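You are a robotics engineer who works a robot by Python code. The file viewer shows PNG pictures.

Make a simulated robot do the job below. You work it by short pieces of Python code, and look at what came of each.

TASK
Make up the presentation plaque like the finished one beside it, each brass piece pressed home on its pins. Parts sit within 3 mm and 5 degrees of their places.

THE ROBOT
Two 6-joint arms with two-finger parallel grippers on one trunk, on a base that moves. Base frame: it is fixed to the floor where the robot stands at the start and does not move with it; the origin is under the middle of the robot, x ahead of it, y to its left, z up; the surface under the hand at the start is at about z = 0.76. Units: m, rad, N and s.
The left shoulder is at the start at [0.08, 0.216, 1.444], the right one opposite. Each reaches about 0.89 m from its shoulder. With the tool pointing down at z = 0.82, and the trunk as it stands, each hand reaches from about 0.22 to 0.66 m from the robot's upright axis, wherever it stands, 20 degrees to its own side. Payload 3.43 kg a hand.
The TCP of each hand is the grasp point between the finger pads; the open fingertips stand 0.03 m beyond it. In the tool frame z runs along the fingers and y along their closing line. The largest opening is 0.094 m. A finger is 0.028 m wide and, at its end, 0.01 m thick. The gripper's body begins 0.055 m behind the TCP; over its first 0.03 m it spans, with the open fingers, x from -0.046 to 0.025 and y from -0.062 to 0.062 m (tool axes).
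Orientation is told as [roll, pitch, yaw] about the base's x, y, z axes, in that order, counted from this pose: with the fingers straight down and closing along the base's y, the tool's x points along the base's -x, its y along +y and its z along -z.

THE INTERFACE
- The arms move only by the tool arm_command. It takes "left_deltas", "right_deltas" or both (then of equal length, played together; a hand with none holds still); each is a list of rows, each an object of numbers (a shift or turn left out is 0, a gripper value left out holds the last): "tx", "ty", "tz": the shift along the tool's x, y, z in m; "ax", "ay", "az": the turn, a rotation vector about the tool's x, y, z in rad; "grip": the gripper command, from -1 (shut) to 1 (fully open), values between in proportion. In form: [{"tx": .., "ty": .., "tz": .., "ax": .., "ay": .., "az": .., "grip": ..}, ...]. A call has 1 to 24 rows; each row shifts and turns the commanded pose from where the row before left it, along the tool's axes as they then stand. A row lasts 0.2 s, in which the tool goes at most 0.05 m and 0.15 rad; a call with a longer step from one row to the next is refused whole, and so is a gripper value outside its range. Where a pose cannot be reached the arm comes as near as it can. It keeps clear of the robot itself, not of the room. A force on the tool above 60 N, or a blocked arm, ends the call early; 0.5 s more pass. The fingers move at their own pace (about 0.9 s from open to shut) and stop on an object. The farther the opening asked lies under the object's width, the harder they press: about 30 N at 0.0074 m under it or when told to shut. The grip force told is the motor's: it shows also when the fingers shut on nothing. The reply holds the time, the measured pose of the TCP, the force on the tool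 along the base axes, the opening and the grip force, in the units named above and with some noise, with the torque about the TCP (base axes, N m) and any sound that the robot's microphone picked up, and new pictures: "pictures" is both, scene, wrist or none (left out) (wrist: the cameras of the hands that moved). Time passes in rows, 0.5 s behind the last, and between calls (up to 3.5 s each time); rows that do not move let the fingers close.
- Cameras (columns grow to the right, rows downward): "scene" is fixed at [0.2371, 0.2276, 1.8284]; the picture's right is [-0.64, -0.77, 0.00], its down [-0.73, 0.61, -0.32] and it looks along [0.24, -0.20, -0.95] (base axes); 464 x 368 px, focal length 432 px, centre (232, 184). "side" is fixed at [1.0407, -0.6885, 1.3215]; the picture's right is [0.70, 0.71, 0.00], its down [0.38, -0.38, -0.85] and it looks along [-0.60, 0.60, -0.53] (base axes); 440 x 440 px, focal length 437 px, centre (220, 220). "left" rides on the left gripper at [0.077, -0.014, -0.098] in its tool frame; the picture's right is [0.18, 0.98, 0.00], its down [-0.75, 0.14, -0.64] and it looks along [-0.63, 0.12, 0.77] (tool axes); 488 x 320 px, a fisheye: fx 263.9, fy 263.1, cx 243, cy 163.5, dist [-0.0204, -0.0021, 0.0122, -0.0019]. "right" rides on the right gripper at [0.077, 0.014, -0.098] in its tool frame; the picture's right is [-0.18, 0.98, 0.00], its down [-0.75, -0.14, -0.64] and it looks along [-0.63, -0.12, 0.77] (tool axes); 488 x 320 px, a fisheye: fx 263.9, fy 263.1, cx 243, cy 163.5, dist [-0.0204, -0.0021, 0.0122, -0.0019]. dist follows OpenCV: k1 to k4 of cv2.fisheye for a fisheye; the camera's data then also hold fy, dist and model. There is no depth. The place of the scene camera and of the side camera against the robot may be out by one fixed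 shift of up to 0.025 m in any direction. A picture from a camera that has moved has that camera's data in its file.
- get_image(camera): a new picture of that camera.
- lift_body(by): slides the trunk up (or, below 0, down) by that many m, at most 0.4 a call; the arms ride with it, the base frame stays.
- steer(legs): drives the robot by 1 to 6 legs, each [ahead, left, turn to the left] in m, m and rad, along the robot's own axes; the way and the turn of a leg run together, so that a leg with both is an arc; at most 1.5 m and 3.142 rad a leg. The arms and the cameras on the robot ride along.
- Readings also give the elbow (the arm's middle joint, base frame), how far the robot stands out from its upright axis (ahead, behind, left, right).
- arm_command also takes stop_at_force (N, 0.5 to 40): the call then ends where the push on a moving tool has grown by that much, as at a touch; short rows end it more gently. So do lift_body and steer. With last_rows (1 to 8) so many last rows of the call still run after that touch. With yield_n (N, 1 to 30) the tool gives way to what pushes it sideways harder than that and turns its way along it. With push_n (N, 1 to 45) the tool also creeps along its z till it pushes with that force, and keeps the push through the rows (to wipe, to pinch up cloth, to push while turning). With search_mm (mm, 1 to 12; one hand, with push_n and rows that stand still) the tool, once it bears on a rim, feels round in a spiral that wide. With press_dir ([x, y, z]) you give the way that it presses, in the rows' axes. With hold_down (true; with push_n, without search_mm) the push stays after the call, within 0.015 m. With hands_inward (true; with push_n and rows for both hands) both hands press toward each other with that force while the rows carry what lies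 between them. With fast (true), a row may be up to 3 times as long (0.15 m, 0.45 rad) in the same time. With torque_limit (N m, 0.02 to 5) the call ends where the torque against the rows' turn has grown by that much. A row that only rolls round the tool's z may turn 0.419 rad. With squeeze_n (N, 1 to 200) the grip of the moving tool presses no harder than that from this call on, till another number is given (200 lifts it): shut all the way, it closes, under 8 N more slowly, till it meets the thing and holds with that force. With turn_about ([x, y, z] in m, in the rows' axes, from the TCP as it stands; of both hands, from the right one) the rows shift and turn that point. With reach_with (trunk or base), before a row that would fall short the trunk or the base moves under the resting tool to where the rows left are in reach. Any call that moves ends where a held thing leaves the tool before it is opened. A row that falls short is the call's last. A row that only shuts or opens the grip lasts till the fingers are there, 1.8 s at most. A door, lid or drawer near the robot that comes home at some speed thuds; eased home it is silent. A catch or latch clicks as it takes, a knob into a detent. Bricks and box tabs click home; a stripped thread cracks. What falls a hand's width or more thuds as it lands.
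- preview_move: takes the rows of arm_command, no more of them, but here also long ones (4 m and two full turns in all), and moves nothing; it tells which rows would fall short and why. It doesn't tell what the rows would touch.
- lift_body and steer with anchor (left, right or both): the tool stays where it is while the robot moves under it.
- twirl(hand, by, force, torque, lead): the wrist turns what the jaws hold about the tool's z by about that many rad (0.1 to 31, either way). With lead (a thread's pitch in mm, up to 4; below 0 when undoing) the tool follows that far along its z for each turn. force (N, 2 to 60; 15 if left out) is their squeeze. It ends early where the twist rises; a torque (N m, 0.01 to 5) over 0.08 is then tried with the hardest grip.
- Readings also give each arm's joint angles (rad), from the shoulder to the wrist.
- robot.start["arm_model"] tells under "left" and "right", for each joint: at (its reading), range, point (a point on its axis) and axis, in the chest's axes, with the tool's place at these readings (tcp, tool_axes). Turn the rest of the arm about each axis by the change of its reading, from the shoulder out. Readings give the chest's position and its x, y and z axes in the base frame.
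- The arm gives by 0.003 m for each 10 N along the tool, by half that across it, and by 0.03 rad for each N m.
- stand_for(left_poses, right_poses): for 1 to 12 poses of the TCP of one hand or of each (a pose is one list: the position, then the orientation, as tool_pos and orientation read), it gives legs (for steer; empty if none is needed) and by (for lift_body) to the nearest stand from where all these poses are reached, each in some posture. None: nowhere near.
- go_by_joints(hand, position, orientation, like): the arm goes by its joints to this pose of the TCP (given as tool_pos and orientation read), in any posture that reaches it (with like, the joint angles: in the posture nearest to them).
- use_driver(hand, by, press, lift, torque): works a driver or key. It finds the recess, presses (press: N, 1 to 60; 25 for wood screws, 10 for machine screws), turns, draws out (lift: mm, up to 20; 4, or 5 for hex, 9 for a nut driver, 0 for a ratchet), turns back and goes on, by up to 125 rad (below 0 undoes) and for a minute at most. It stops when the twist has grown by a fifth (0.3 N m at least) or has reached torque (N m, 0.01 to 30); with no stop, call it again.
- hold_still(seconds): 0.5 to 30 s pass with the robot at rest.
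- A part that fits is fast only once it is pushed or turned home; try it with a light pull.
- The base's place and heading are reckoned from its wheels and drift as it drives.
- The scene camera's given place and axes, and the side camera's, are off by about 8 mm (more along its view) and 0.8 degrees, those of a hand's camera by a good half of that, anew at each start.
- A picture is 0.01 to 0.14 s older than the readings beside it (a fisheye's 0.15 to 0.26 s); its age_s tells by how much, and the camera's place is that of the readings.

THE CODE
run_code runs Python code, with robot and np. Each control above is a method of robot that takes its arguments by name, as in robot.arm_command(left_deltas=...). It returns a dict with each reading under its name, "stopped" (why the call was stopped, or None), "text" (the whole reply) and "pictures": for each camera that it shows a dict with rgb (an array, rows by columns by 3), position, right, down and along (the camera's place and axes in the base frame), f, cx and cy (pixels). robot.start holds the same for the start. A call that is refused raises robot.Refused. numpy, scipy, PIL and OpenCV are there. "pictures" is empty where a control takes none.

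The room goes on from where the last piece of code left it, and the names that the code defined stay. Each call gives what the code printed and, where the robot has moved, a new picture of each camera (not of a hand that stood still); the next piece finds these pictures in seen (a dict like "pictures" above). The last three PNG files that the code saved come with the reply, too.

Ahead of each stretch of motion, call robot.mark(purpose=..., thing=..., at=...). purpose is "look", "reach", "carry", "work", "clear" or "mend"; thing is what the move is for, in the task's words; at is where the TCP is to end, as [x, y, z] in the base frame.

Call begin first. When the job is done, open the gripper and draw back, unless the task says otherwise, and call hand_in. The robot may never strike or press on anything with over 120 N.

Request:
begin()

```text
The code runs in /workdir/runs/start0.
t: 0.0
left_tool_pos: [0.4455, 0.4575, 0.9801]
left_orientation: [0.0, -0.001, 0.001]
left_ft_force: [0.4, 0.6, -0.2]
left_moment: [0.0, -0.02, 0.04]
left_gripper_width: 0.094
left_grasp_force: 0.1
left_joint angles: [0.585, 0.258, 0.0, 1.688, 0.0, -1.948, -0.585]
left_elbow: [0.1883, 0.2897, 1.1009]
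right_tool_pos: [0.4789, 0.0819, 1.0044]
right_orientation: [-0.001, 0.0, 0.002]
right_ft_force: [-0.1, -0.2, -0.2]
right_moment: [0.04, 0.01, 0.02]
right_gripper_width: 0.0939
right_grasp_force: 0.0
right_joint angles: [-0.641, 0.443, 0.0, 1.489, 0.0, -1.932, 0.641]
right_elbow: [0.2295, -0.1043, 1.1331]
trunk travel left (down, up): [-0.775, 0.065]
robot x, y, heading: [-0.0015, 0.0036, 0.004]
stands out: [0.533, 0.332, 0.52, 0.313]
chest position: [0.0016, -0.0009, 1.4431]
chest axes: [[1.0, 0.0, -0.0002], [0.0, 1.0, -0.0001], [0.0002, 0.0001, 1.0]]
at 0 s; pictures: scene, right, left, side
```

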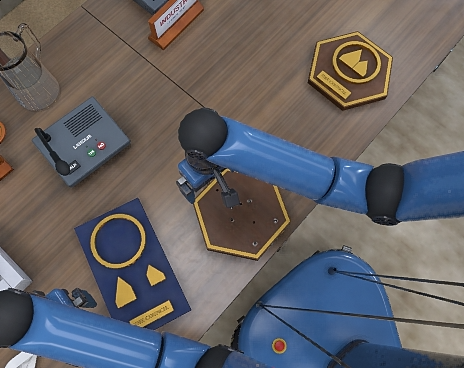

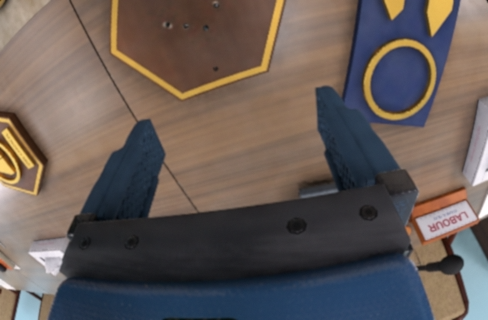

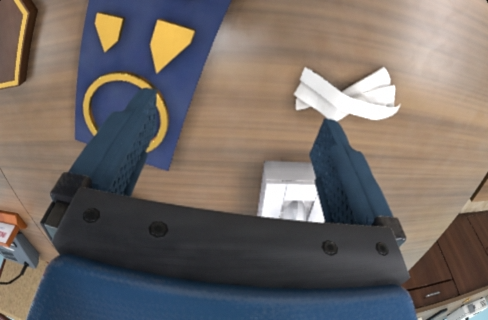

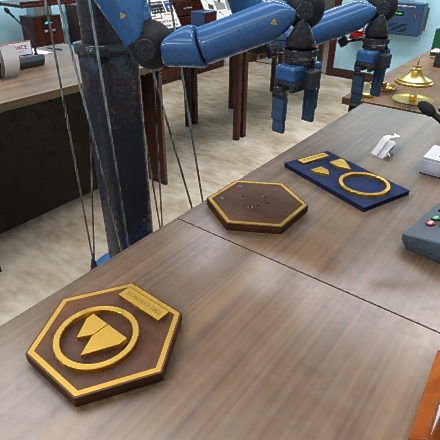

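```python
import cv2, numpy as np
from PIL import Image
print(robot.start.keys())
P=robot.start['pictures']
for k,v in P.items():
    print(k,{a:(b if a!='rgb' else b.shape) for a,b in v.items()})
def crop(p,box,s,name):
    im=Image.fromarray(p['rgb'] if isinstance(p,dict) else p).crop(box)
    im=im.resize((im.width*s,im.height*s),Image.BICUBIC); im.save(name); return im
crop(P['scene'],(290,15,410,125),8,'a.png')
crop(P['scene'],(60,150,310,340),5,'b.png')
crop(P['side'],(10,270,200,420),6,'c.png')
print(robot.start['arm_model'])
```

```text
dict_keys(['stopped', 'text', 't', 'left_tool_pos', 'left_orientation', 'left_ft_force', 'left_moment', 'left_gripper_width', 'left_grasp_force', 'left_joint angles', 'left_elbow', 'right_tool_pos', 'right_orientation', 'right_ft_force', 'right_moment', 'right_gripper_width', 'right_grasp_force', 'right_joint angles', 'right_elbow', 'trunk travel left (down, up)', 'robot x, y, heading', 'stands out', 'chest position', 'chest axes', 'pictures', 'arm_model'])
scene {'position': array([0.2371, 0.2276, 1.8284]), 'right': array([-0.638, -0.77 ,  0.   ]), 'down': array([-0.7308,  0.6055, -0.3151]), 'along': array([ 0.2426, -0.201 , -0.9491]), 'f': 431.7, 'cx': 232.0, 'cy': 184.0, 'age_s': 0.034, 'rgb': (368, 464, 3)}
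right {'position': array([0.4015, 0.0974, 1.1008]), 'right': array([ 1.849e-01,  9.827e-01, -3.000e-04]), 'down': array([ 0.7537, -0.1416,  0.6418]), 'along': array([ 0.6307, -0.119 , -0.7669]), 'f': 263.9, 'cx': 243.0, 'cy': 163.5, 'fy': 263.1, 'dist': array([-0.0204, -0.0021,  0.0122, -0.0019]), 'model': 'fisheye', 'age_s': 0.247, 'rgb': (320, 488, 3)}
left {'position': array([0.3688, 0.4441, 1.0784]), 'right': array([-0.1846,  0.9828,  0.0016]), 'down': array([0.7538, 0.1406, 0.6418]), 'along': array([ 0.6306,  0.1197, -0.7669]), 'f': 263.9, 'cx': 243.0, 'cy': 163.5, 'fy': 263.1, 'dist': array([-0.0204, -0.0021,  0.0122, -0.0019]), 'model': 'fisheye', 'age_s': 0.203, 'rgb': (320, 488, 3)}
side {'position': array([ 1.0407, -0.6885,  1.3215]), 'right': array([0.7042, 0.71  , 0.    ]), 'down': array([ 0.3795, -0.3763, -0.8452]), 'along': array([-0.6001,  0.5952, -0.5344]), 'f': 436.9, 'cx': 220.0, 'cy': 220.0, 'age_s': 0.04, 'rgb': (440, 440, 3)}
{'left': {'at': [0.58538, 0.25901, 0.0, 1.68808, 0.0, -1.94709, -0.58538], 'range': [[-1.8675, 1.8675], [-1.15192, 2.16421], [0.0, 0.0], [0.03491, 2.56563], [-2.86234, 2.86234], [-2.00713, 2.00713], [-3.00197, 3.00197]], 'point': [[0.0797, 0.2154, 0.1021], [0.0797, 0.2155, 0.0003], [0.1029, 0.2309, -0.1048], [0.1869, 0.2866, -0.3406], [0.277, 0.3463, -0.3377], [0.4444, 0.4573, -0.2583], [0.4444, 0.4573, -0.3283]], 'axis': [[-0.0002, -0.0001, 1.0], [0.5526, -0.8335, 0.0], [0.0, 0.0, 0.0], [0.5526, -0.8335, 0.0], [-0.7751, -0.5139, -0.3676], [0.5526, -0.8335, 0.0], [-0.0002, -0.0002, 1.0]], 'slides': [False, False, False, False, False, False, False], 'tcp': [0.4444, 0.4573, -0.4633], 'tool_axes': [[-1.0, 0.0, -0.0002], [0.0, 1.0, 0.0002], [0.0002, 0.0002, -1.0]]}, 'right': {'at': [-0.64123, 0.44331, 0.0, 1.48911, 0.0, -1.93225, 0.64106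], 'range': [[-1.8675, 1.8675], [-1.15192, 2.16421], [0.0, 0.0], [0.03491, 2.56563], [-2.86234, 2.86234], [-2.00713, 2.00713], [-3.00197, 3.00197]], 'point': [[0.0797, -0.2158, 0.1021], [0.0797, -0.2158, 0.0002], [0.1171, -0.1879, -0.098], [0.2311, -0.1028, -0.3113], [0.3178, -0.0381, -0.3099], [0.4797, 0.0827, -0.2335], [0.4797, 0.0827, -0.3035]], 'axis': [[0.0002, 0.0001, -1.0], [0.5981, -0.8014, 0.0], [0.0, 0.0, 0.0], [0.5981, -0.8014, 0.0], [0.7495, 0.5594, 0.354], [0.5981, -0.8014, 0.0001], [0.0003, 0.0001, -1.0]], 'slides': [False, False, False, False, False, False, False], 'tcp': [0.4797, 0.0827, -0.4385], 'tool_axes': [[-1.0, 0.0, -0.0003], [0.0, 1.0, 0.0001], [0.0003, 0.0001, -1.0]]}}
at 0 s; pictures: a.png, b.png, c.png
```

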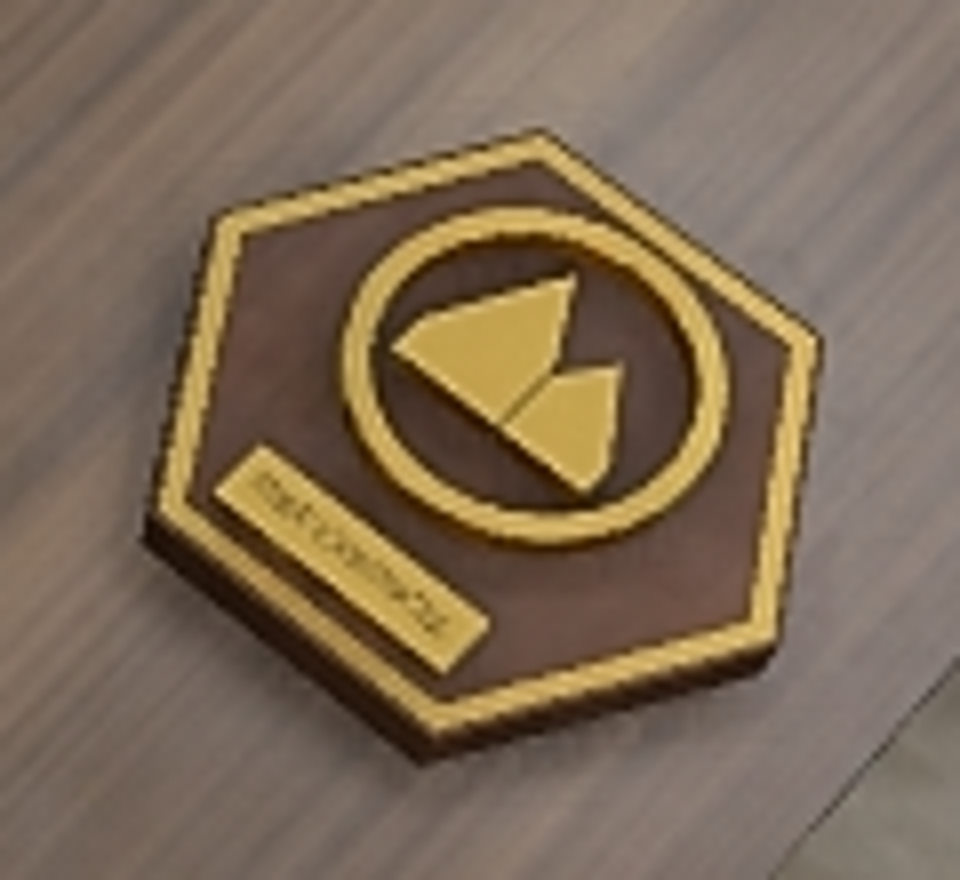

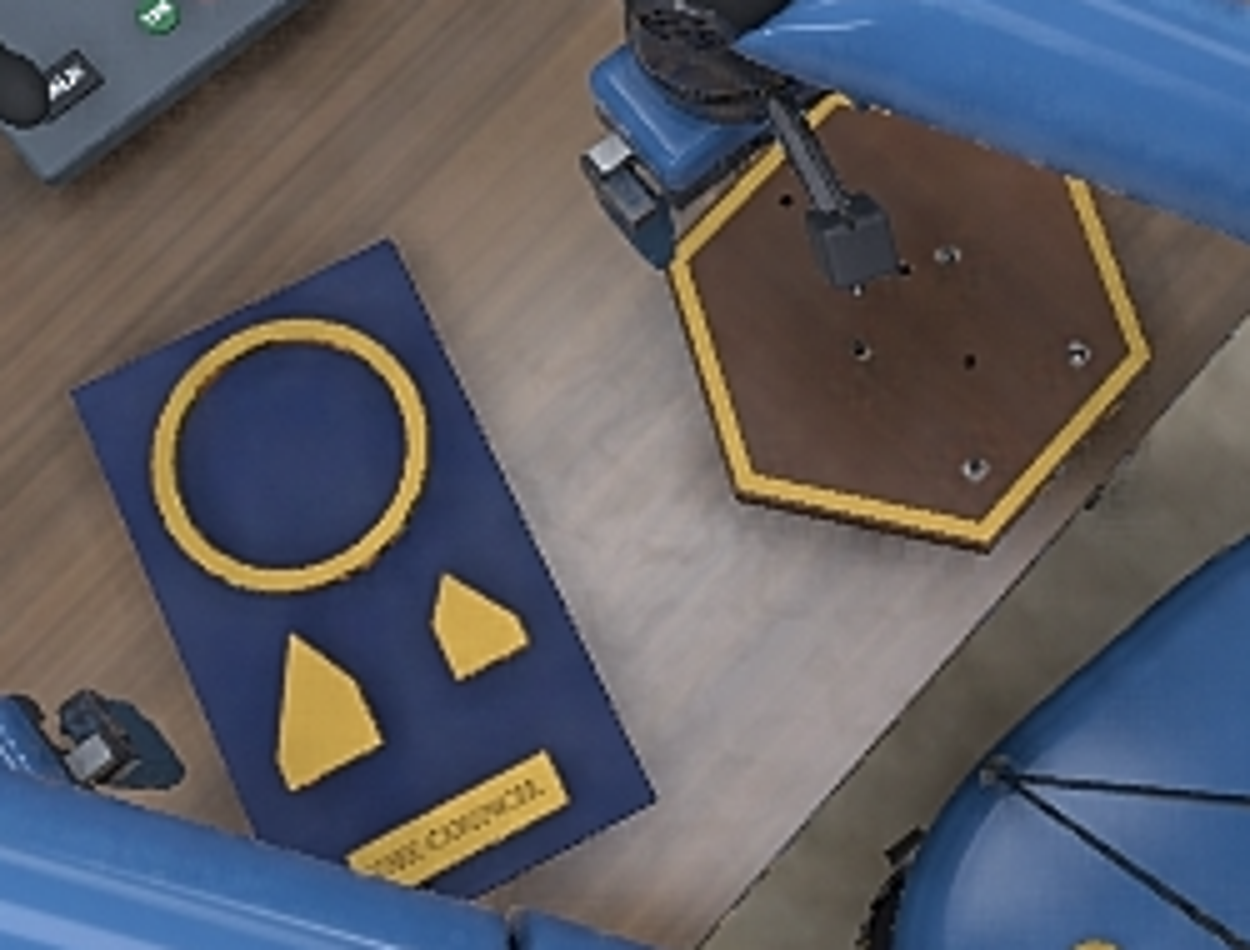

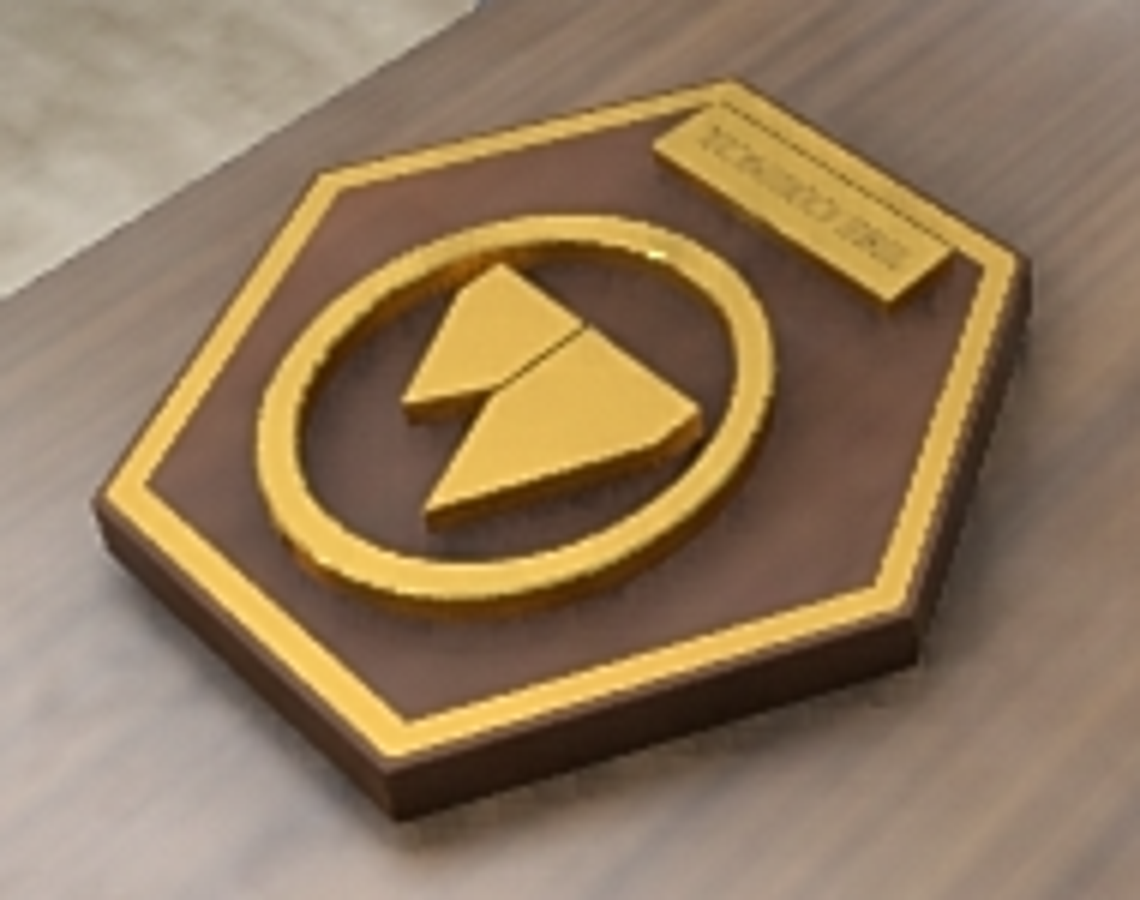

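```python
def avg(cam,n=8):
    ims=[robot.get_image(camera=cam) for i in range(n)]
    ps=[i['pictures'][cam] for i in ims]
    p=dict(ps[-1]); p['f32']=np.mean([q['rgb'].astype(np.float32) for q in ps],0); p['rgb']=np.clip(p['f32']+.5,0,255).astype(np.uint8)
    return p
r=robot.get_image(camera='scene'); print(r.keys()); print(r['text'])
S0={c:avg(c) for c in ['scene','side','left','right']}
crop(S0['side'],(195,135,420,245),6,'a.png')
crop(S0['right'],(90,0,488,140),4,'b.png')
crop(S0['left'],(0,0,250,190),5,'c.png')
```

```text
dict_keys(['stopped', 'text', 'taken', 'pictures'])
taken
at 0 s; pictures: a.png, b.png, c.png
```

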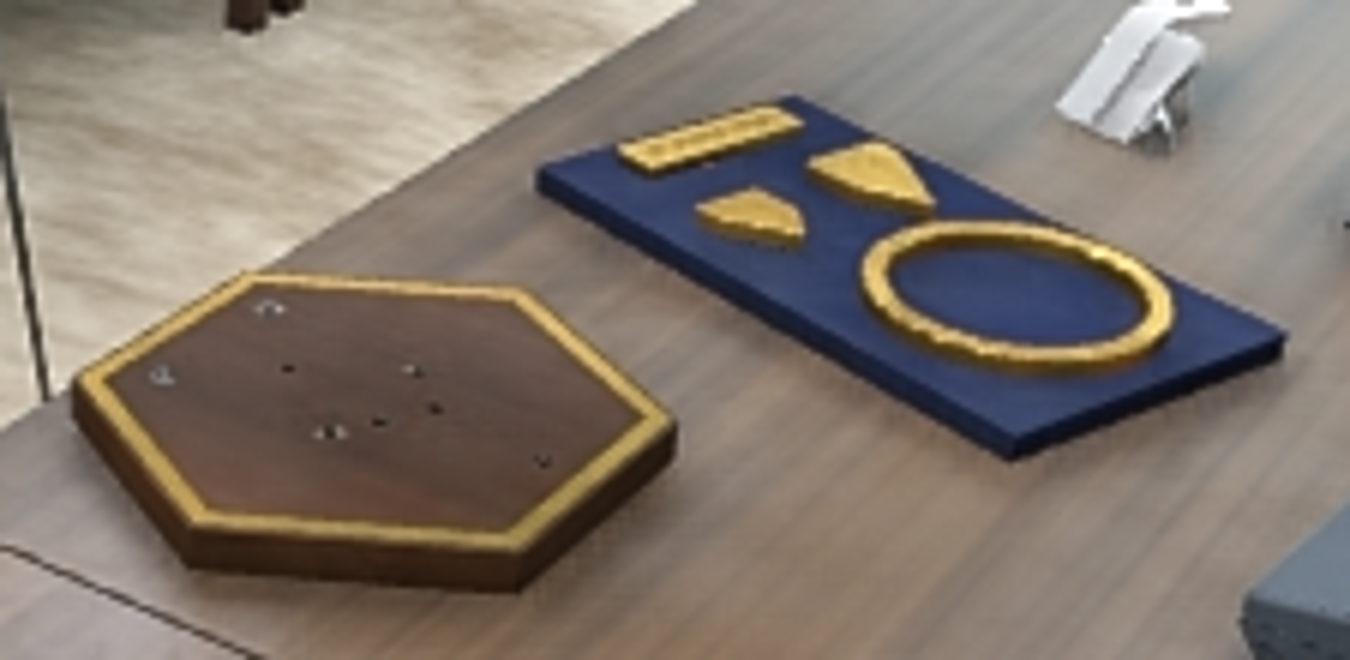

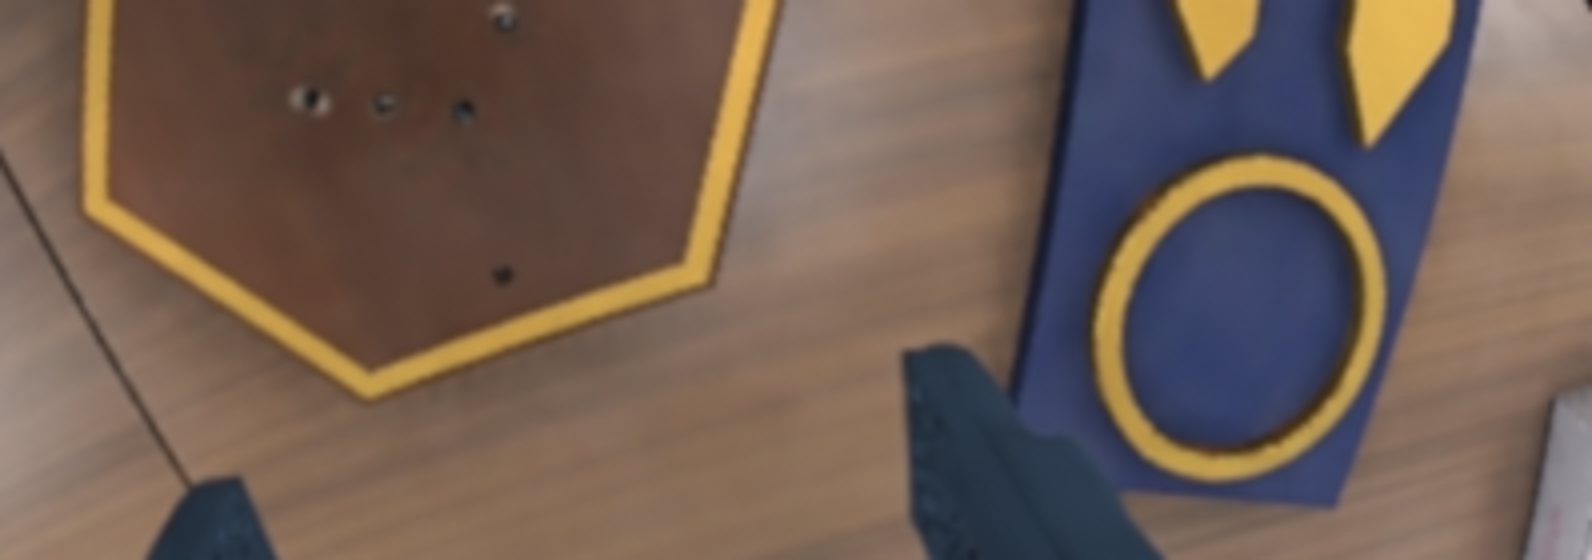

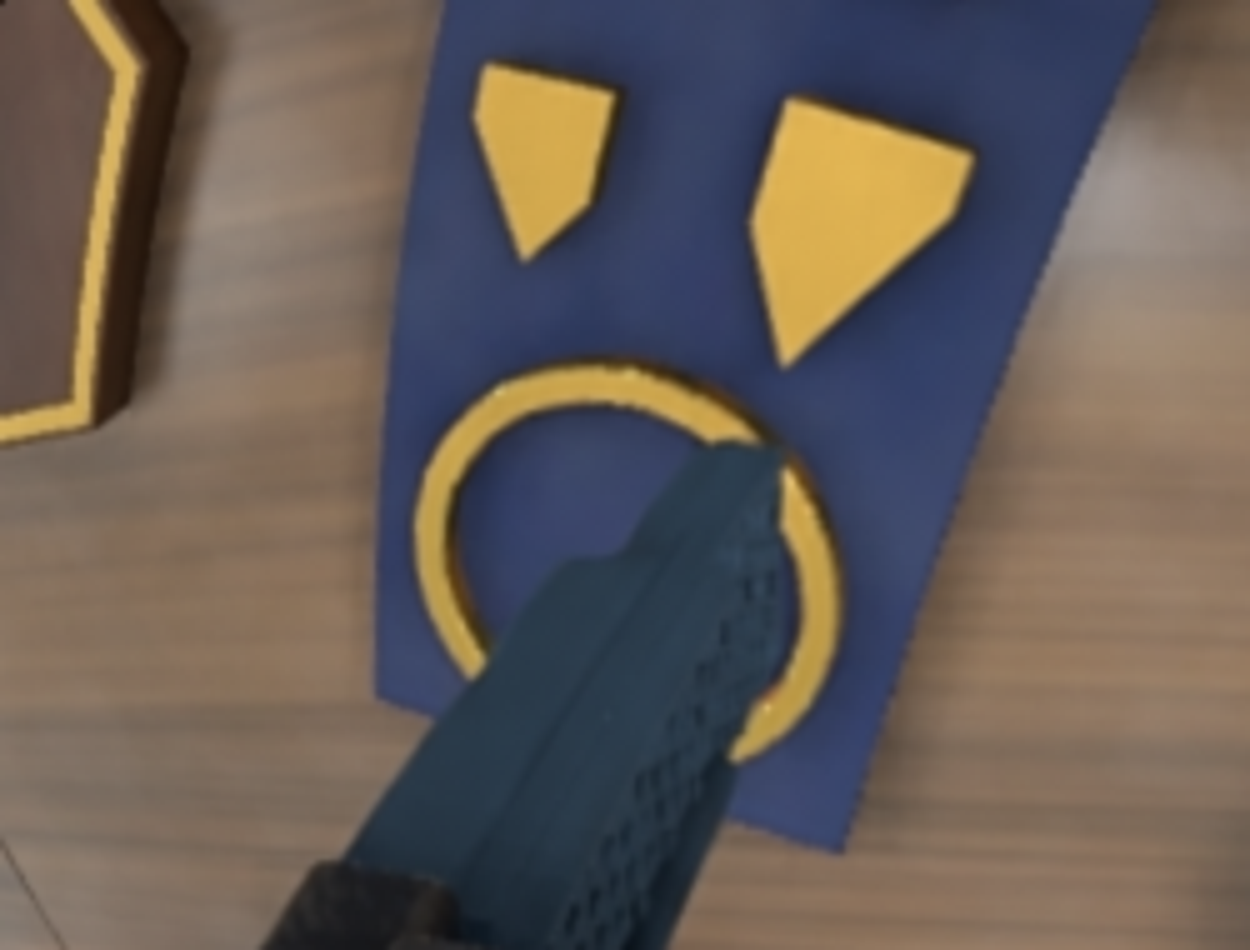

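```python
from scipy.spatial.transform import Rotation as Rot
from scipy.optimize import least_squares
def camR(p):
    R=np.array([p['right'],p['down'],p['along']]).T
    U,_,Vt=np.linalg.svd(R); return U@Vt
def proj(p,X):
    X=np.asarray(X,float); Xc=(X-p['position'])@camR(p)
    if p.get('model')=='fisheye':
        r=np.hypot(Xc[...,0],Xc[...,1]); th=np.arctan2(r,Xc[...,2]); k=p['dist']
        td=th*(1+k[0]*th**2+k[1]*th**4+k[2]*th**6+k[3]*th**8)
        s=td/np.maximum(r,1e-12)
        return np.stack([p['f']*Xc[...,0]*s+p['cx'],p['fy']*Xc[...,1]*s+p['cy']],-1)
    return np.stack([p['f']*Xc[...,0]/Xc[...,2]+p['cx'],p['f']*Xc[...,1]/Xc[...,2]+p['cy']],-1)
def ray(p,uv):
    uv=np.asarray(uv,float)
    x=(uv[...,0]-p['cx'])/p['f']; y=(uv[...,1]-p['cy'])/p.get('fy',p['f'])
    if p.get('model')=='fisheye':
        td=np.hypot(x,y); th=td.copy(); k=p['dist']
        for i in range(15):
            th=td/(1+k[0]*th**2+k[1]*th**4+k[2]*th**6+k[3]*th**8)
        s=np.sin(th)/np.maximum(td,1e-12); d=np.stack([x*s,y*s,np.cos(th)],-1)
    else:
        d=np.stack([x,y,np.ones_like(x)],-1); d/=np.linalg.norm(d,axis=-1,keepdims=True)
    return d@camR(p).T
def onz(p,uv,z):
    d=ray(p,uv); t=(z-p['position'][2])/d[...,2]; return p['position']+d*t[...,None]
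def top(p,z,xr,yr,res=0.0004,name=None,grid=0.02):
    # picture: up = +x, left = +y
    xs=np.arange(xr[1],xr[0],-res); ys=np.arange(yr[1],yr[0],-res)
    X,Y=np.meshgrid(xs,ys,indexing='ij'); uv=proj(p,np.stack([X,Y,np.full_like(X,z)],-1)).astype(np.float32)
    im=cv2.remap(p['rgb'],uv[...,0],uv[...,1],cv2.INTER_CUBIC)
    if grid:
        im=im.copy()
        for x in np.arange(np.ceil(xr[0]/grid)*grid,xr[1],grid):
            i=int(round((xr[1]-x)/res)); cv2.line(im,(0,i),(12,i),(255,255,255),1); cv2.putText(im,'%.2f'%x,(14,i+4),0,0.4,(255,255,255),1)
        for y in np.arange(np.ceil(yr[0]/grid)*grid,yr[1],grid):
            j=int(round((yr[1]-y)/res)); cv2.line(im,(j,0),(j,12),(255,255,255),1); cv2.putText(im,'%.2f'%y,(j-14,24),0,0.4,(255,255,255),1)
    if name: Image.fromarray(im).save(name)
    return im
top(S0['scene'],0.778,(0.22,0.64),(-0.05,0.5),0.0005,'a.png')
top(S0['side'],0.778,(0.22,0.64),(-0.05,0.5),0.0005,'b.png')
top(S0['right'],0.778,(0.22,0.64),(-0.05,0.5),0.0005,'c.png')
print(onz(S0['scene'],[350,70],0.778),onz(S0['side'],[103,338],0.778))
```

```text
[ 0.55397689 -0.46557154  0.778     ] [ 0.55172624 -0.47228199  0.778     ]
at 0 s; pictures: a.png, b.png, c.png
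```

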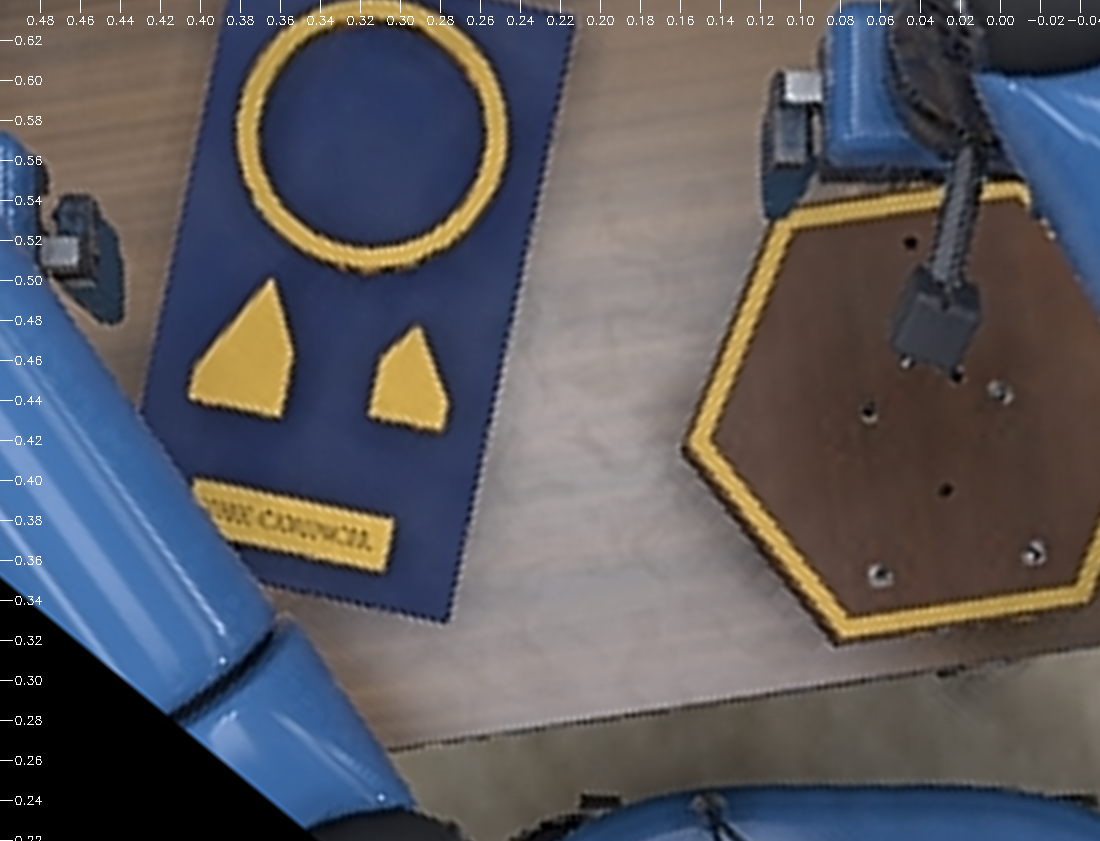

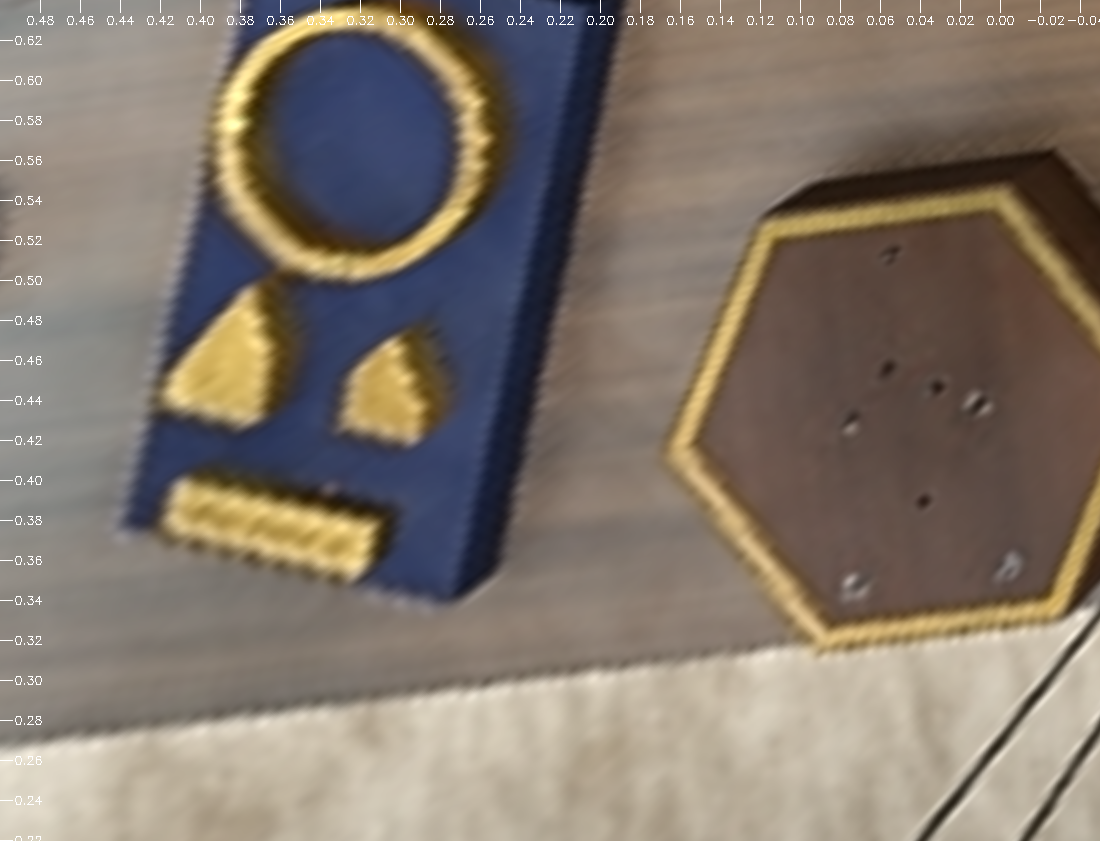

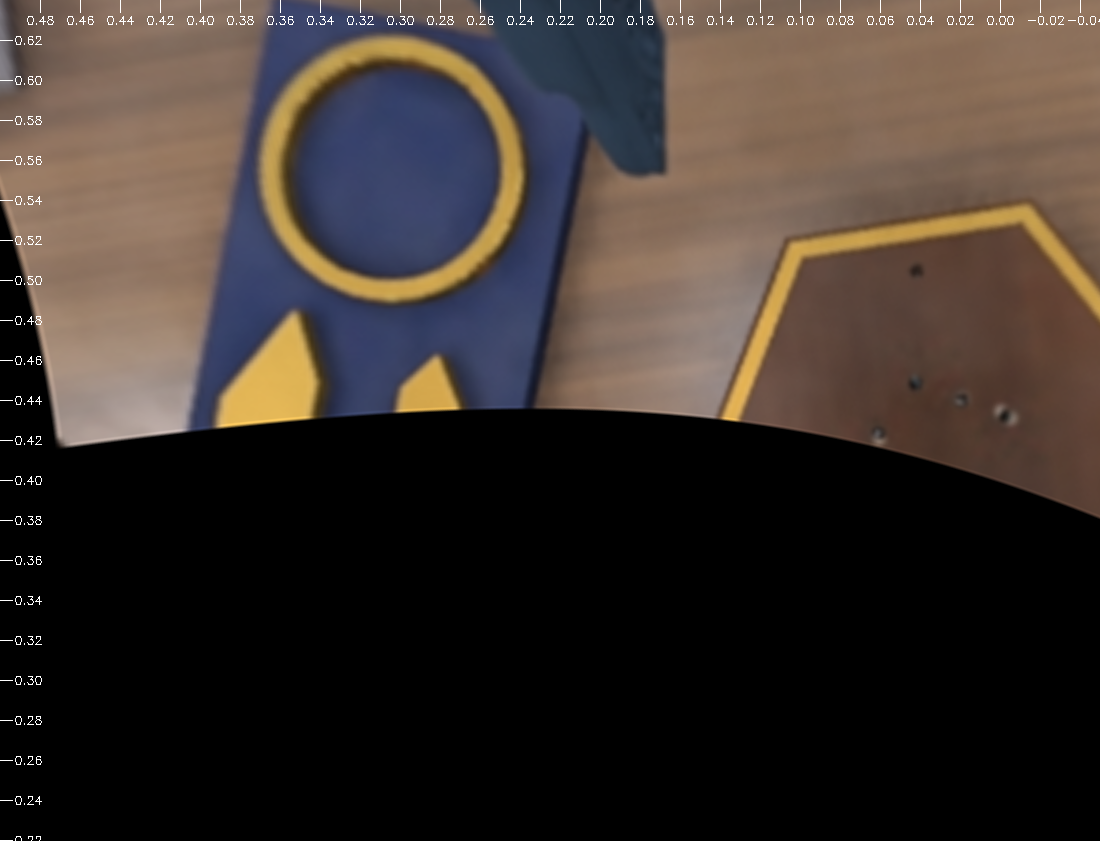

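```python
top(S0['scene'],0.783,(0.40,0.68),(-0.60,-0.32),0.0003,'a.png')
top(S0['side'],0.783,(0.40,0.68),(-0.60,-0.32),0.0003,'b.png')
top(S0['left'],0.778,(0.32,0.68),(0.05,0.5),0.0005,'c.png')
```

```text
at 0 s; pictures: a.png, b.png, c.png
```

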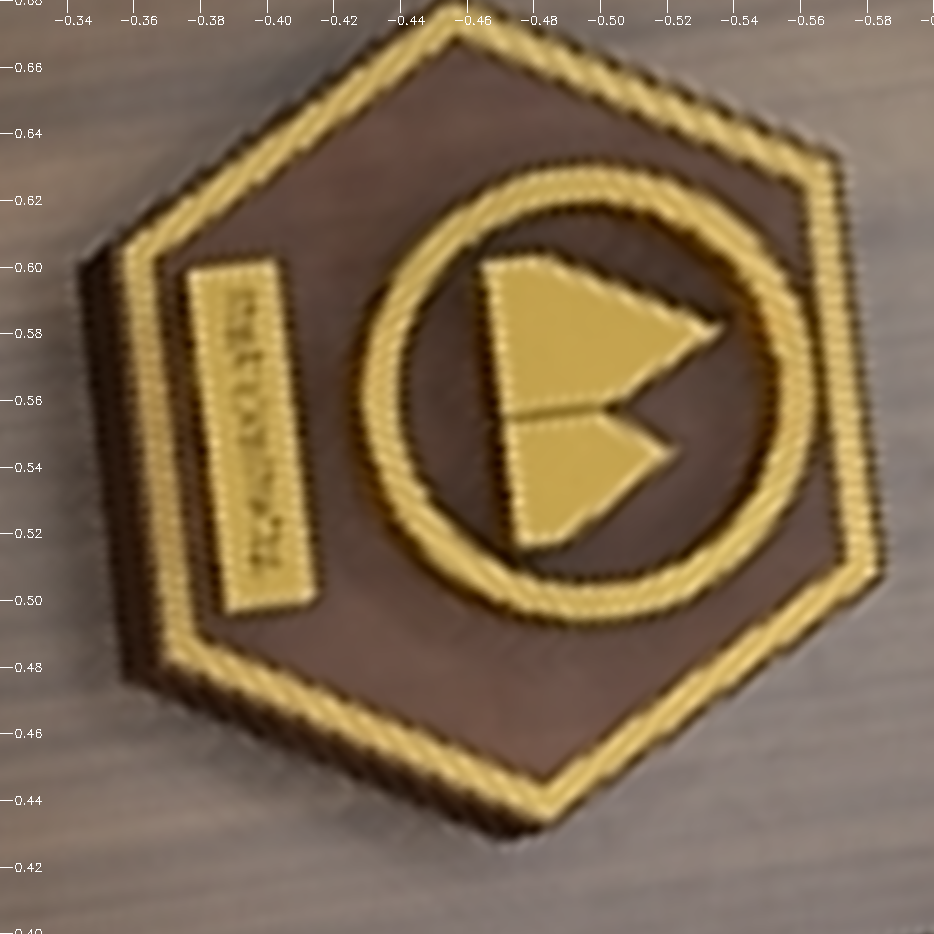

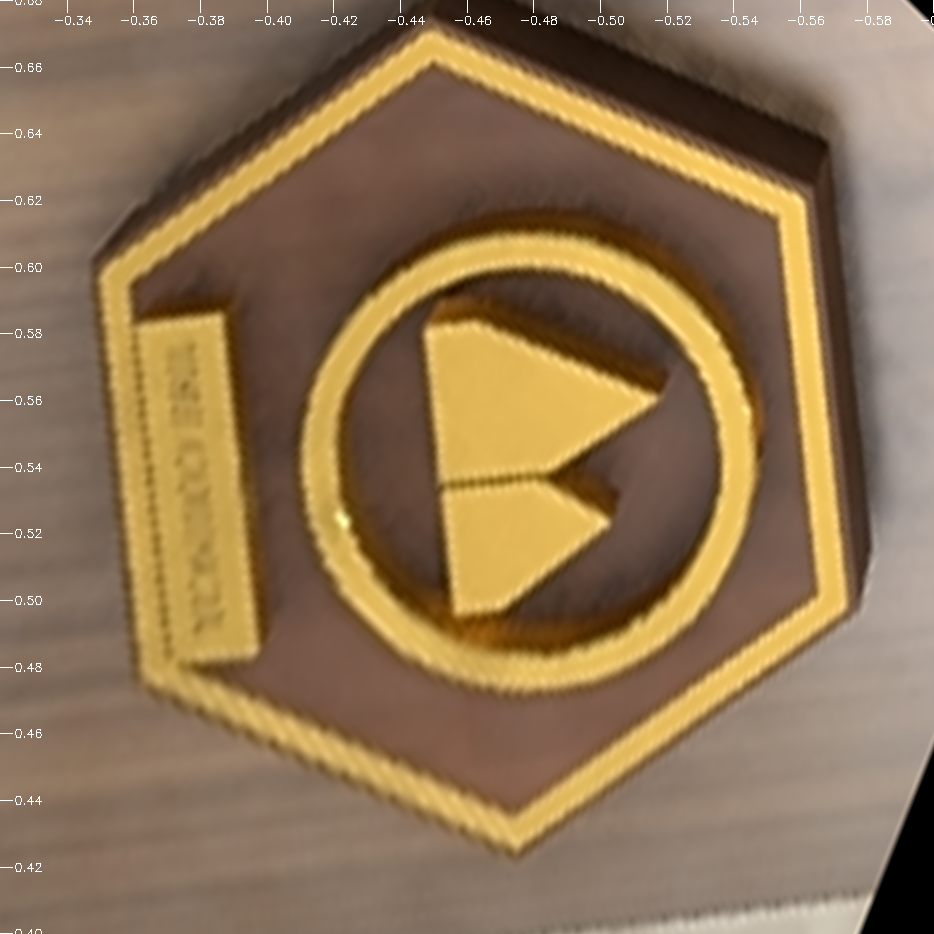

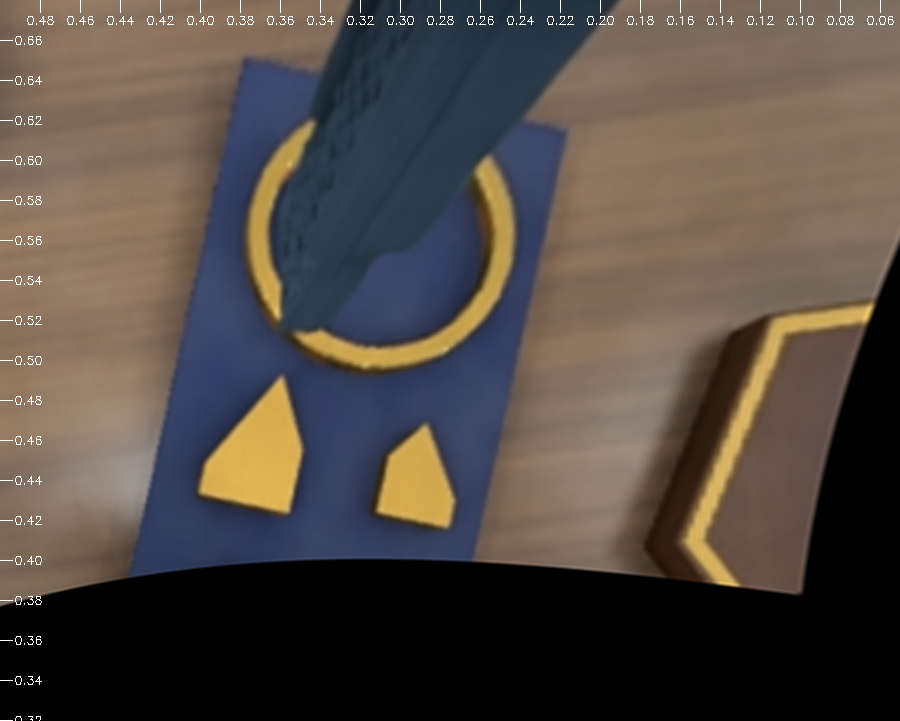

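```python
from scipy import ndimage as ndi
def avg(cam,n=6):
    ps=[robot.get_image(camera=cam)['pictures'][cam] for i in range(n)]
    p=dict(ps[-1]); p['f32']=np.mean([q['rgb'].astype(np.float32) for q in ps],0); p['rgb']=np.clip(p['f32']+.5,0,255).astype(np.uint8)
    for k in ['position','right','down','along']: p[k]=np.mean([q[k] for q in ps],0)
    p['sd']=np.std([q['position'] for q in ps],0); p['cam']=cam
    return p
S0={c:avg(c,8) for c in ['scene','side','left','right']}
for c in S0: print(c,S0[c]['position'],S0[c]['sd'],S0[c]['along'])
# manual correspondences (from rectified views) -> pixels
def rect2px(p,z,xr1,yr1,res,pts):
    pts=np.array(pts,float); X=np.stack([xr1-pts[:,1]*res,yr1-pts[:,0]*res,np.full(len(pts),z)],-1); return proj(p,X)
M={}
def add(cam,names,px):
    for n,q in zip(names,px): M.setdefault(cam,{})[n]=q
mod=['mh0','mh1','mh2','mh3','mh4','mh5','mb0','mb1','mb2','mb3','mb4','ms0','ms1','ms2','ms3','ms4','mp0','mp1','mp2','mp3','mr']
add('side',mod,rect2px(S0['side'],0.783,0.68,-0.32,0.0003,[(515,853),(848,609),(803,200),(432,27),(100,274),(143,681),(425,324),(441,484),(549,474),(661,399),(478,319),(442,488),(456,616),(500,612),(612,522),(547,477),(135,323),(172,664),(259,654),(224,313),(529,461)]))
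add('scene',mod,rect2px(S0['scene'],0.783,0.68,-0.32,0.0003,[(548,825),(880,574),(834,161),(453,0),(121,247),(167,657),(483,261),(503,415),(608,403),(724,329),(543,255),(504,420),(520,549),(562,544),(678,453),(607,409),(187,270),(226,613),(318,602),(277,259),(589,394)]))
add('scene',['h1','h2','h3','h4','h5','kb0','kb1','kb2','kb3','kb4','ks0','ks1','ks2','ks3','ks4','kp1','kp2','kp3','kr','o0','o1','o2','o3','o4','o5','o6','o7'],rect2px(S0['scene'],0.778,0.64,0.5,0.0005,[(1022,181),(778,213),(688,444),(839,639),(1091,602),(189,398),(281,417),(293,355),(272,278),(194,372),(369,415),(444,432),(449,403),(418,326),(379,362),(385,572),(394,519),(195,479),(373,136),(910,242),(946,490),(869,412),(906,362),(957,376),(1000,392),(880,574),(1034,553)]))
add('side',['h1','h2','h3','h4','h5','kb0','kb1','kb3','ks0','ks1','ks3','kp0','kp1','kp2','kp3','kr','o0','o1','o2','o3','o4','o5','o6','o7'],rect2px(S0['side'],0.778,0.64,0.5,0.0005,[(1008,186),(760,222),(668,455),(818,650),(1062,615),(160,412),(255,430),(260,277),(338,430),(418,447),(402,330),(160,533),(362,580),(378,516),(175,475),(353,141),(890,255),(923,501),(851,423),(887,369),(937,386),(978,404),(853,586),(1009,567)]))
add('right',['h1','h2','kb2','kb3','kb4','ks3','ks4','kr','o0','o2','o3','o4','o5'],rect2px(S0['right'],0.778,0.64,0.5,0.0005,[(1032,203),(788,240),(319,382),(297,310),(219,398),(439,354),(400,388),(392,169),(916,271),(879,434),(915,383),(961,399),(1004,415)]))
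add('left',['h2','h3','kb0','kb1','kb2','kb3','kb4','ks0','ks1','ks2','ks3','ks4','kr'],rect2px(S0['left'],0.778,0.68,0.5,0.0005,[(770,316),(680,541),(199,493),(290,514),(303,451),(283,374),(205,463),(376,512),(450,528),(455,500),(427,423),(387,456),(381,237)]))
names=sorted({n for c in M for n in M[c]})
def corr(p,c):
    q=dict(p); R=camR(p); R2=R@Rot.from_rotvec(c[3:6]).as_matrix()
    q['position']=p['position']+R@c[:3]; q['right'],q['down'],q['along']=R2.T; return q
cams=['scene','side','left','right']
def grp(n): return 0 if n[0] in 'ho' or n.startswith('mh') else (1 if n[0]=='m' else 2)
x0=np.concatenate([np.zeros(27),[0.778,0.784,0.778]]+[onz(S0[[c for c in cams if n in M[c]][0]],M[[c for c in cams if n in M[c]][0]][n],0.778)[:2] for n in names])
def mk(x):
    C={c:corr(S0[c],x[6*i:6*i+6]) for i,c in enumerate(cams)}
    for c in cams[:2]: C[c]['position']=C[c]['position']+x[24:27]
    return C,{n:np.array([x[30+2*i],x[31+2*i],x[27+grp(n)]]) for i,n in enumerate(names)}
def res(x):
    C,Pn=mk(x); r=[]
    for c in cams:
        r.append((proj(C[c],np.array([Pn[n] for n in M[c]]))-np.array(list(M[c].values()))).ravel()/0.4)
    r+= [x[0:3]/0.005,x[3:6]/0.008,x[6:9]/0.005,x[9:12]/0.008,x[12:15]/0.003,x[15:18]/0.005,x[18:21]/0.003,x[21:24]/0.005,x[24:27]/0.012]
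    return np.concatenate(r)
sol=least_squares(res,x0,loss='soft_l1',x_scale=0.001); xs=sol.x
np.set_printoptions(precision=4,suppress=True,linewidth=150)
print(sol.cost,xs[:24].reshape(4,6),xs[24:27],xs[27:30])
C0,Pn=mk(xs)
for n in names: print(n,Pn[n])
```

```text
scene [0.2371 0.2276 1.8284] [2.77555756e-17 0.00000000e+00 0.00000000e+00] [ 0.2426 -0.201  -0.9491]
side [ 1.0407 -0.6885  1.3215] [0.00000000e+00 1.11022302e-16 2.22044605e-16] [-0.6001  0.5952 -0.5344]
left [0.3688 0.4441 1.0784] [0.00000000e+00 5.55111512e-17 0.00000000e+00] [ 0.6306  0.1197 -0.7669]
right [0.4015 0.0974 1.1008] [0.00000000e+00 1.38777878e-17 2.22044605e-16] [ 0.6307 -0.119  -0.7669]
41.437503567004484 [[ 0.0018  0.0003  0.0014 -0.0054 -0.0024  0.0053]
 [ 0.0003  0.0002 -0.0001  0.0019 -0.0022 -0.0092]
 [ 0.0011 -0.0008 -0.0011  0.0019 -0.0006 -0.0035]
 [-0.      0.0016  0.0009 -0.0004 -0.0015  0.0124]] [-0.0039 -0.0092 -0.0117] [0.7715 0.7801 0.7741]
h1 [ 0.5424 -0.0173  0.7715]
h2 [0.5247 0.1068 0.7715]
h3 [0.4092 0.1522 0.7715]
h4 [0.3122 0.0768 0.7715]
h5 [ 0.3308 -0.047   0.7715]
kb0 [0.4326 0.3998 0.7741]
kb1 [0.4222 0.3537 0.7741]
kb2 [0.4544 0.3471 0.7741]
kb3 [0.4928 0.3575 0.7741]
kb4 [0.4474 0.397  0.7741]
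kp0 [0.3685 0.4026 0.7741]
kp1 [0.3464 0.3021 0.7741]
kp2 [0.3736 0.2979 0.7741]
kp3 [0.3941 0.3967 0.7741]
kr [0.5629 0.3078 0.7741]
ks0 [0.4234 0.3101 0.7741]
ks1 [0.4152 0.2724 0.7741]
ks2 [0.4296 0.27   0.7741]
ks3 [0.4685 0.2847 0.7741]
ks4 [0.4514 0.3047 0.7741]
mb0 [ 0.5869 -0.4605  0.7801]
mb1 [ 0.5405 -0.4658  0.7801]
mb2 [ 0.5438 -0.4975  0.7801]
mb3 [ 0.5659 -0.5306  0.7801]
mb4 [ 0.5886 -0.4765  0.7801]
mh0 [ 0.4218 -0.4849  0.7715]
mh1 [ 0.496  -0.5841  0.7715]
mh2 [ 0.6182 -0.5699  0.7715]
mh3 [ 0.6683 -0.4579  0.7715]
mh4 [ 0.5939 -0.3587  0.7715]
mh5 [ 0.472  -0.3725  0.7715]
mp0 [ 0.5857 -0.3742  0.7801]
mp1 [ 0.4847 -0.3857  0.7801]
mp2 [ 0.4879 -0.4117  0.7801]
mp3 [ 0.589  -0.4006  0.7801]
mr [ 0.5472 -0.4916  0.7801]
ms0 [ 0.5392 -0.4661  0.7801]
ms1 [ 0.5014 -0.4705  0.7801]
ms2 [ 0.5028 -0.4834  0.7801]
ms3 [ 0.5295 -0.5165  0.7801]
ms4 [ 0.5426 -0.4969  0.7801]
o0 [0.5086 0.0416 0.7715]
o1 [0.3864 0.024  0.7715]
o2 [0.4253 0.0614 0.7715]
o3 [0.4511 0.0428 0.7715]
o4 [0.4428 0.019  0.7715]
o5 [ 0.4345 -0.0026  0.7715]
o6 [0.3448 0.0572 0.7715]
o7 [ 0.3547 -0.0195  0.7715]
at 0 s; pictures: none, as the robot has not moved
```

```python
def fr(th): return np.array([[np.sin(th),np.cos(th)],[-np.cos(th),np.sin(th)]])  # columns: u (right), v (up, heading th)
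def loc(X,o,th): return (np.asarray(X)[...,:2]-o)@fr(th)
mo=np.mean([Pn['mh%d'%i][:2] for i in range(6)],0); d=Pn['mh1']-Pn['mh5']+Pn['mh2']-Pn['mh4']; mth=np.arctan2(d[1],d[0])
print(mo,np.degrees(mth))
for n in names:
    if n[0]=='m': print(n,loc(Pn[n],mo,mth))
bo=(Pn['h1']+Pn['h4']+Pn['h2']+Pn['h5'])[:2]/4; d=Pn['h1']-Pn['h5']+Pn['h2']-Pn['h4']; bth=np.arctan2(d[1],d[0]); print(bo,np.degrees(bth))
for i in range(8): print(i,loc(Pn['o%d'%i],bo,bth))
for a,b in [('kb0','kb1'),('ks0','ks1'),('kp0','kp1')]:
    d=Pn[b]-Pn[a]; print(a,np.degrees(np.arctan2(d[1],d[0]))+90)
```

```text
[ 0.545  -0.4713] -83.47586912638974
mb0 [-0.0429 -0.006 ]
mb1 [ 0.0039 -0.006 ]
mb2 [0.0042 0.0258]
mb3 [-0.014   0.0612]
mb4 [-0.0427  0.0101]
mh0 [ 0.124  -0.0005]
mh1 [0.0615 0.1065]
mh2 [-0.0615  0.1062]
mh3 [-0.124   0.0007]
mh4 [-0.0613 -0.1063]
mh5 [ 0.0613 -0.1065]
mp0 [-0.0515 -0.0919]
mp1 [ 0.0502 -0.092 ]
mp2 [ 0.05   -0.0657]
mp3 [-0.0517 -0.0652]
mr [0.0002 0.0203]
ms0 [ 0.0052 -0.0059]
ms1 [ 0.0432 -0.0057]
ms2 [0.0433 0.0072]
ms3 [0.0205 0.0431]
ms4 [0.0053 0.0251]
[0.4275 0.0298] 8.015345065951278
0 [-0.0003  0.0819]
1 [ 0.     -0.0416]
2 [-0.0316  0.0022]
3 [-0.0096  0.0252]
4 [0.0128 0.0136]
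5 [0.033  0.0024]
6 [-0.0387 -0.0781]
7 [ 0.0387 -0.079 ]
kb0 -12.65598267375637
ks0 -12.291252669683914
kp0 -12.354649936473024
at 0 s; pictures: none, as the robot has not moved
```

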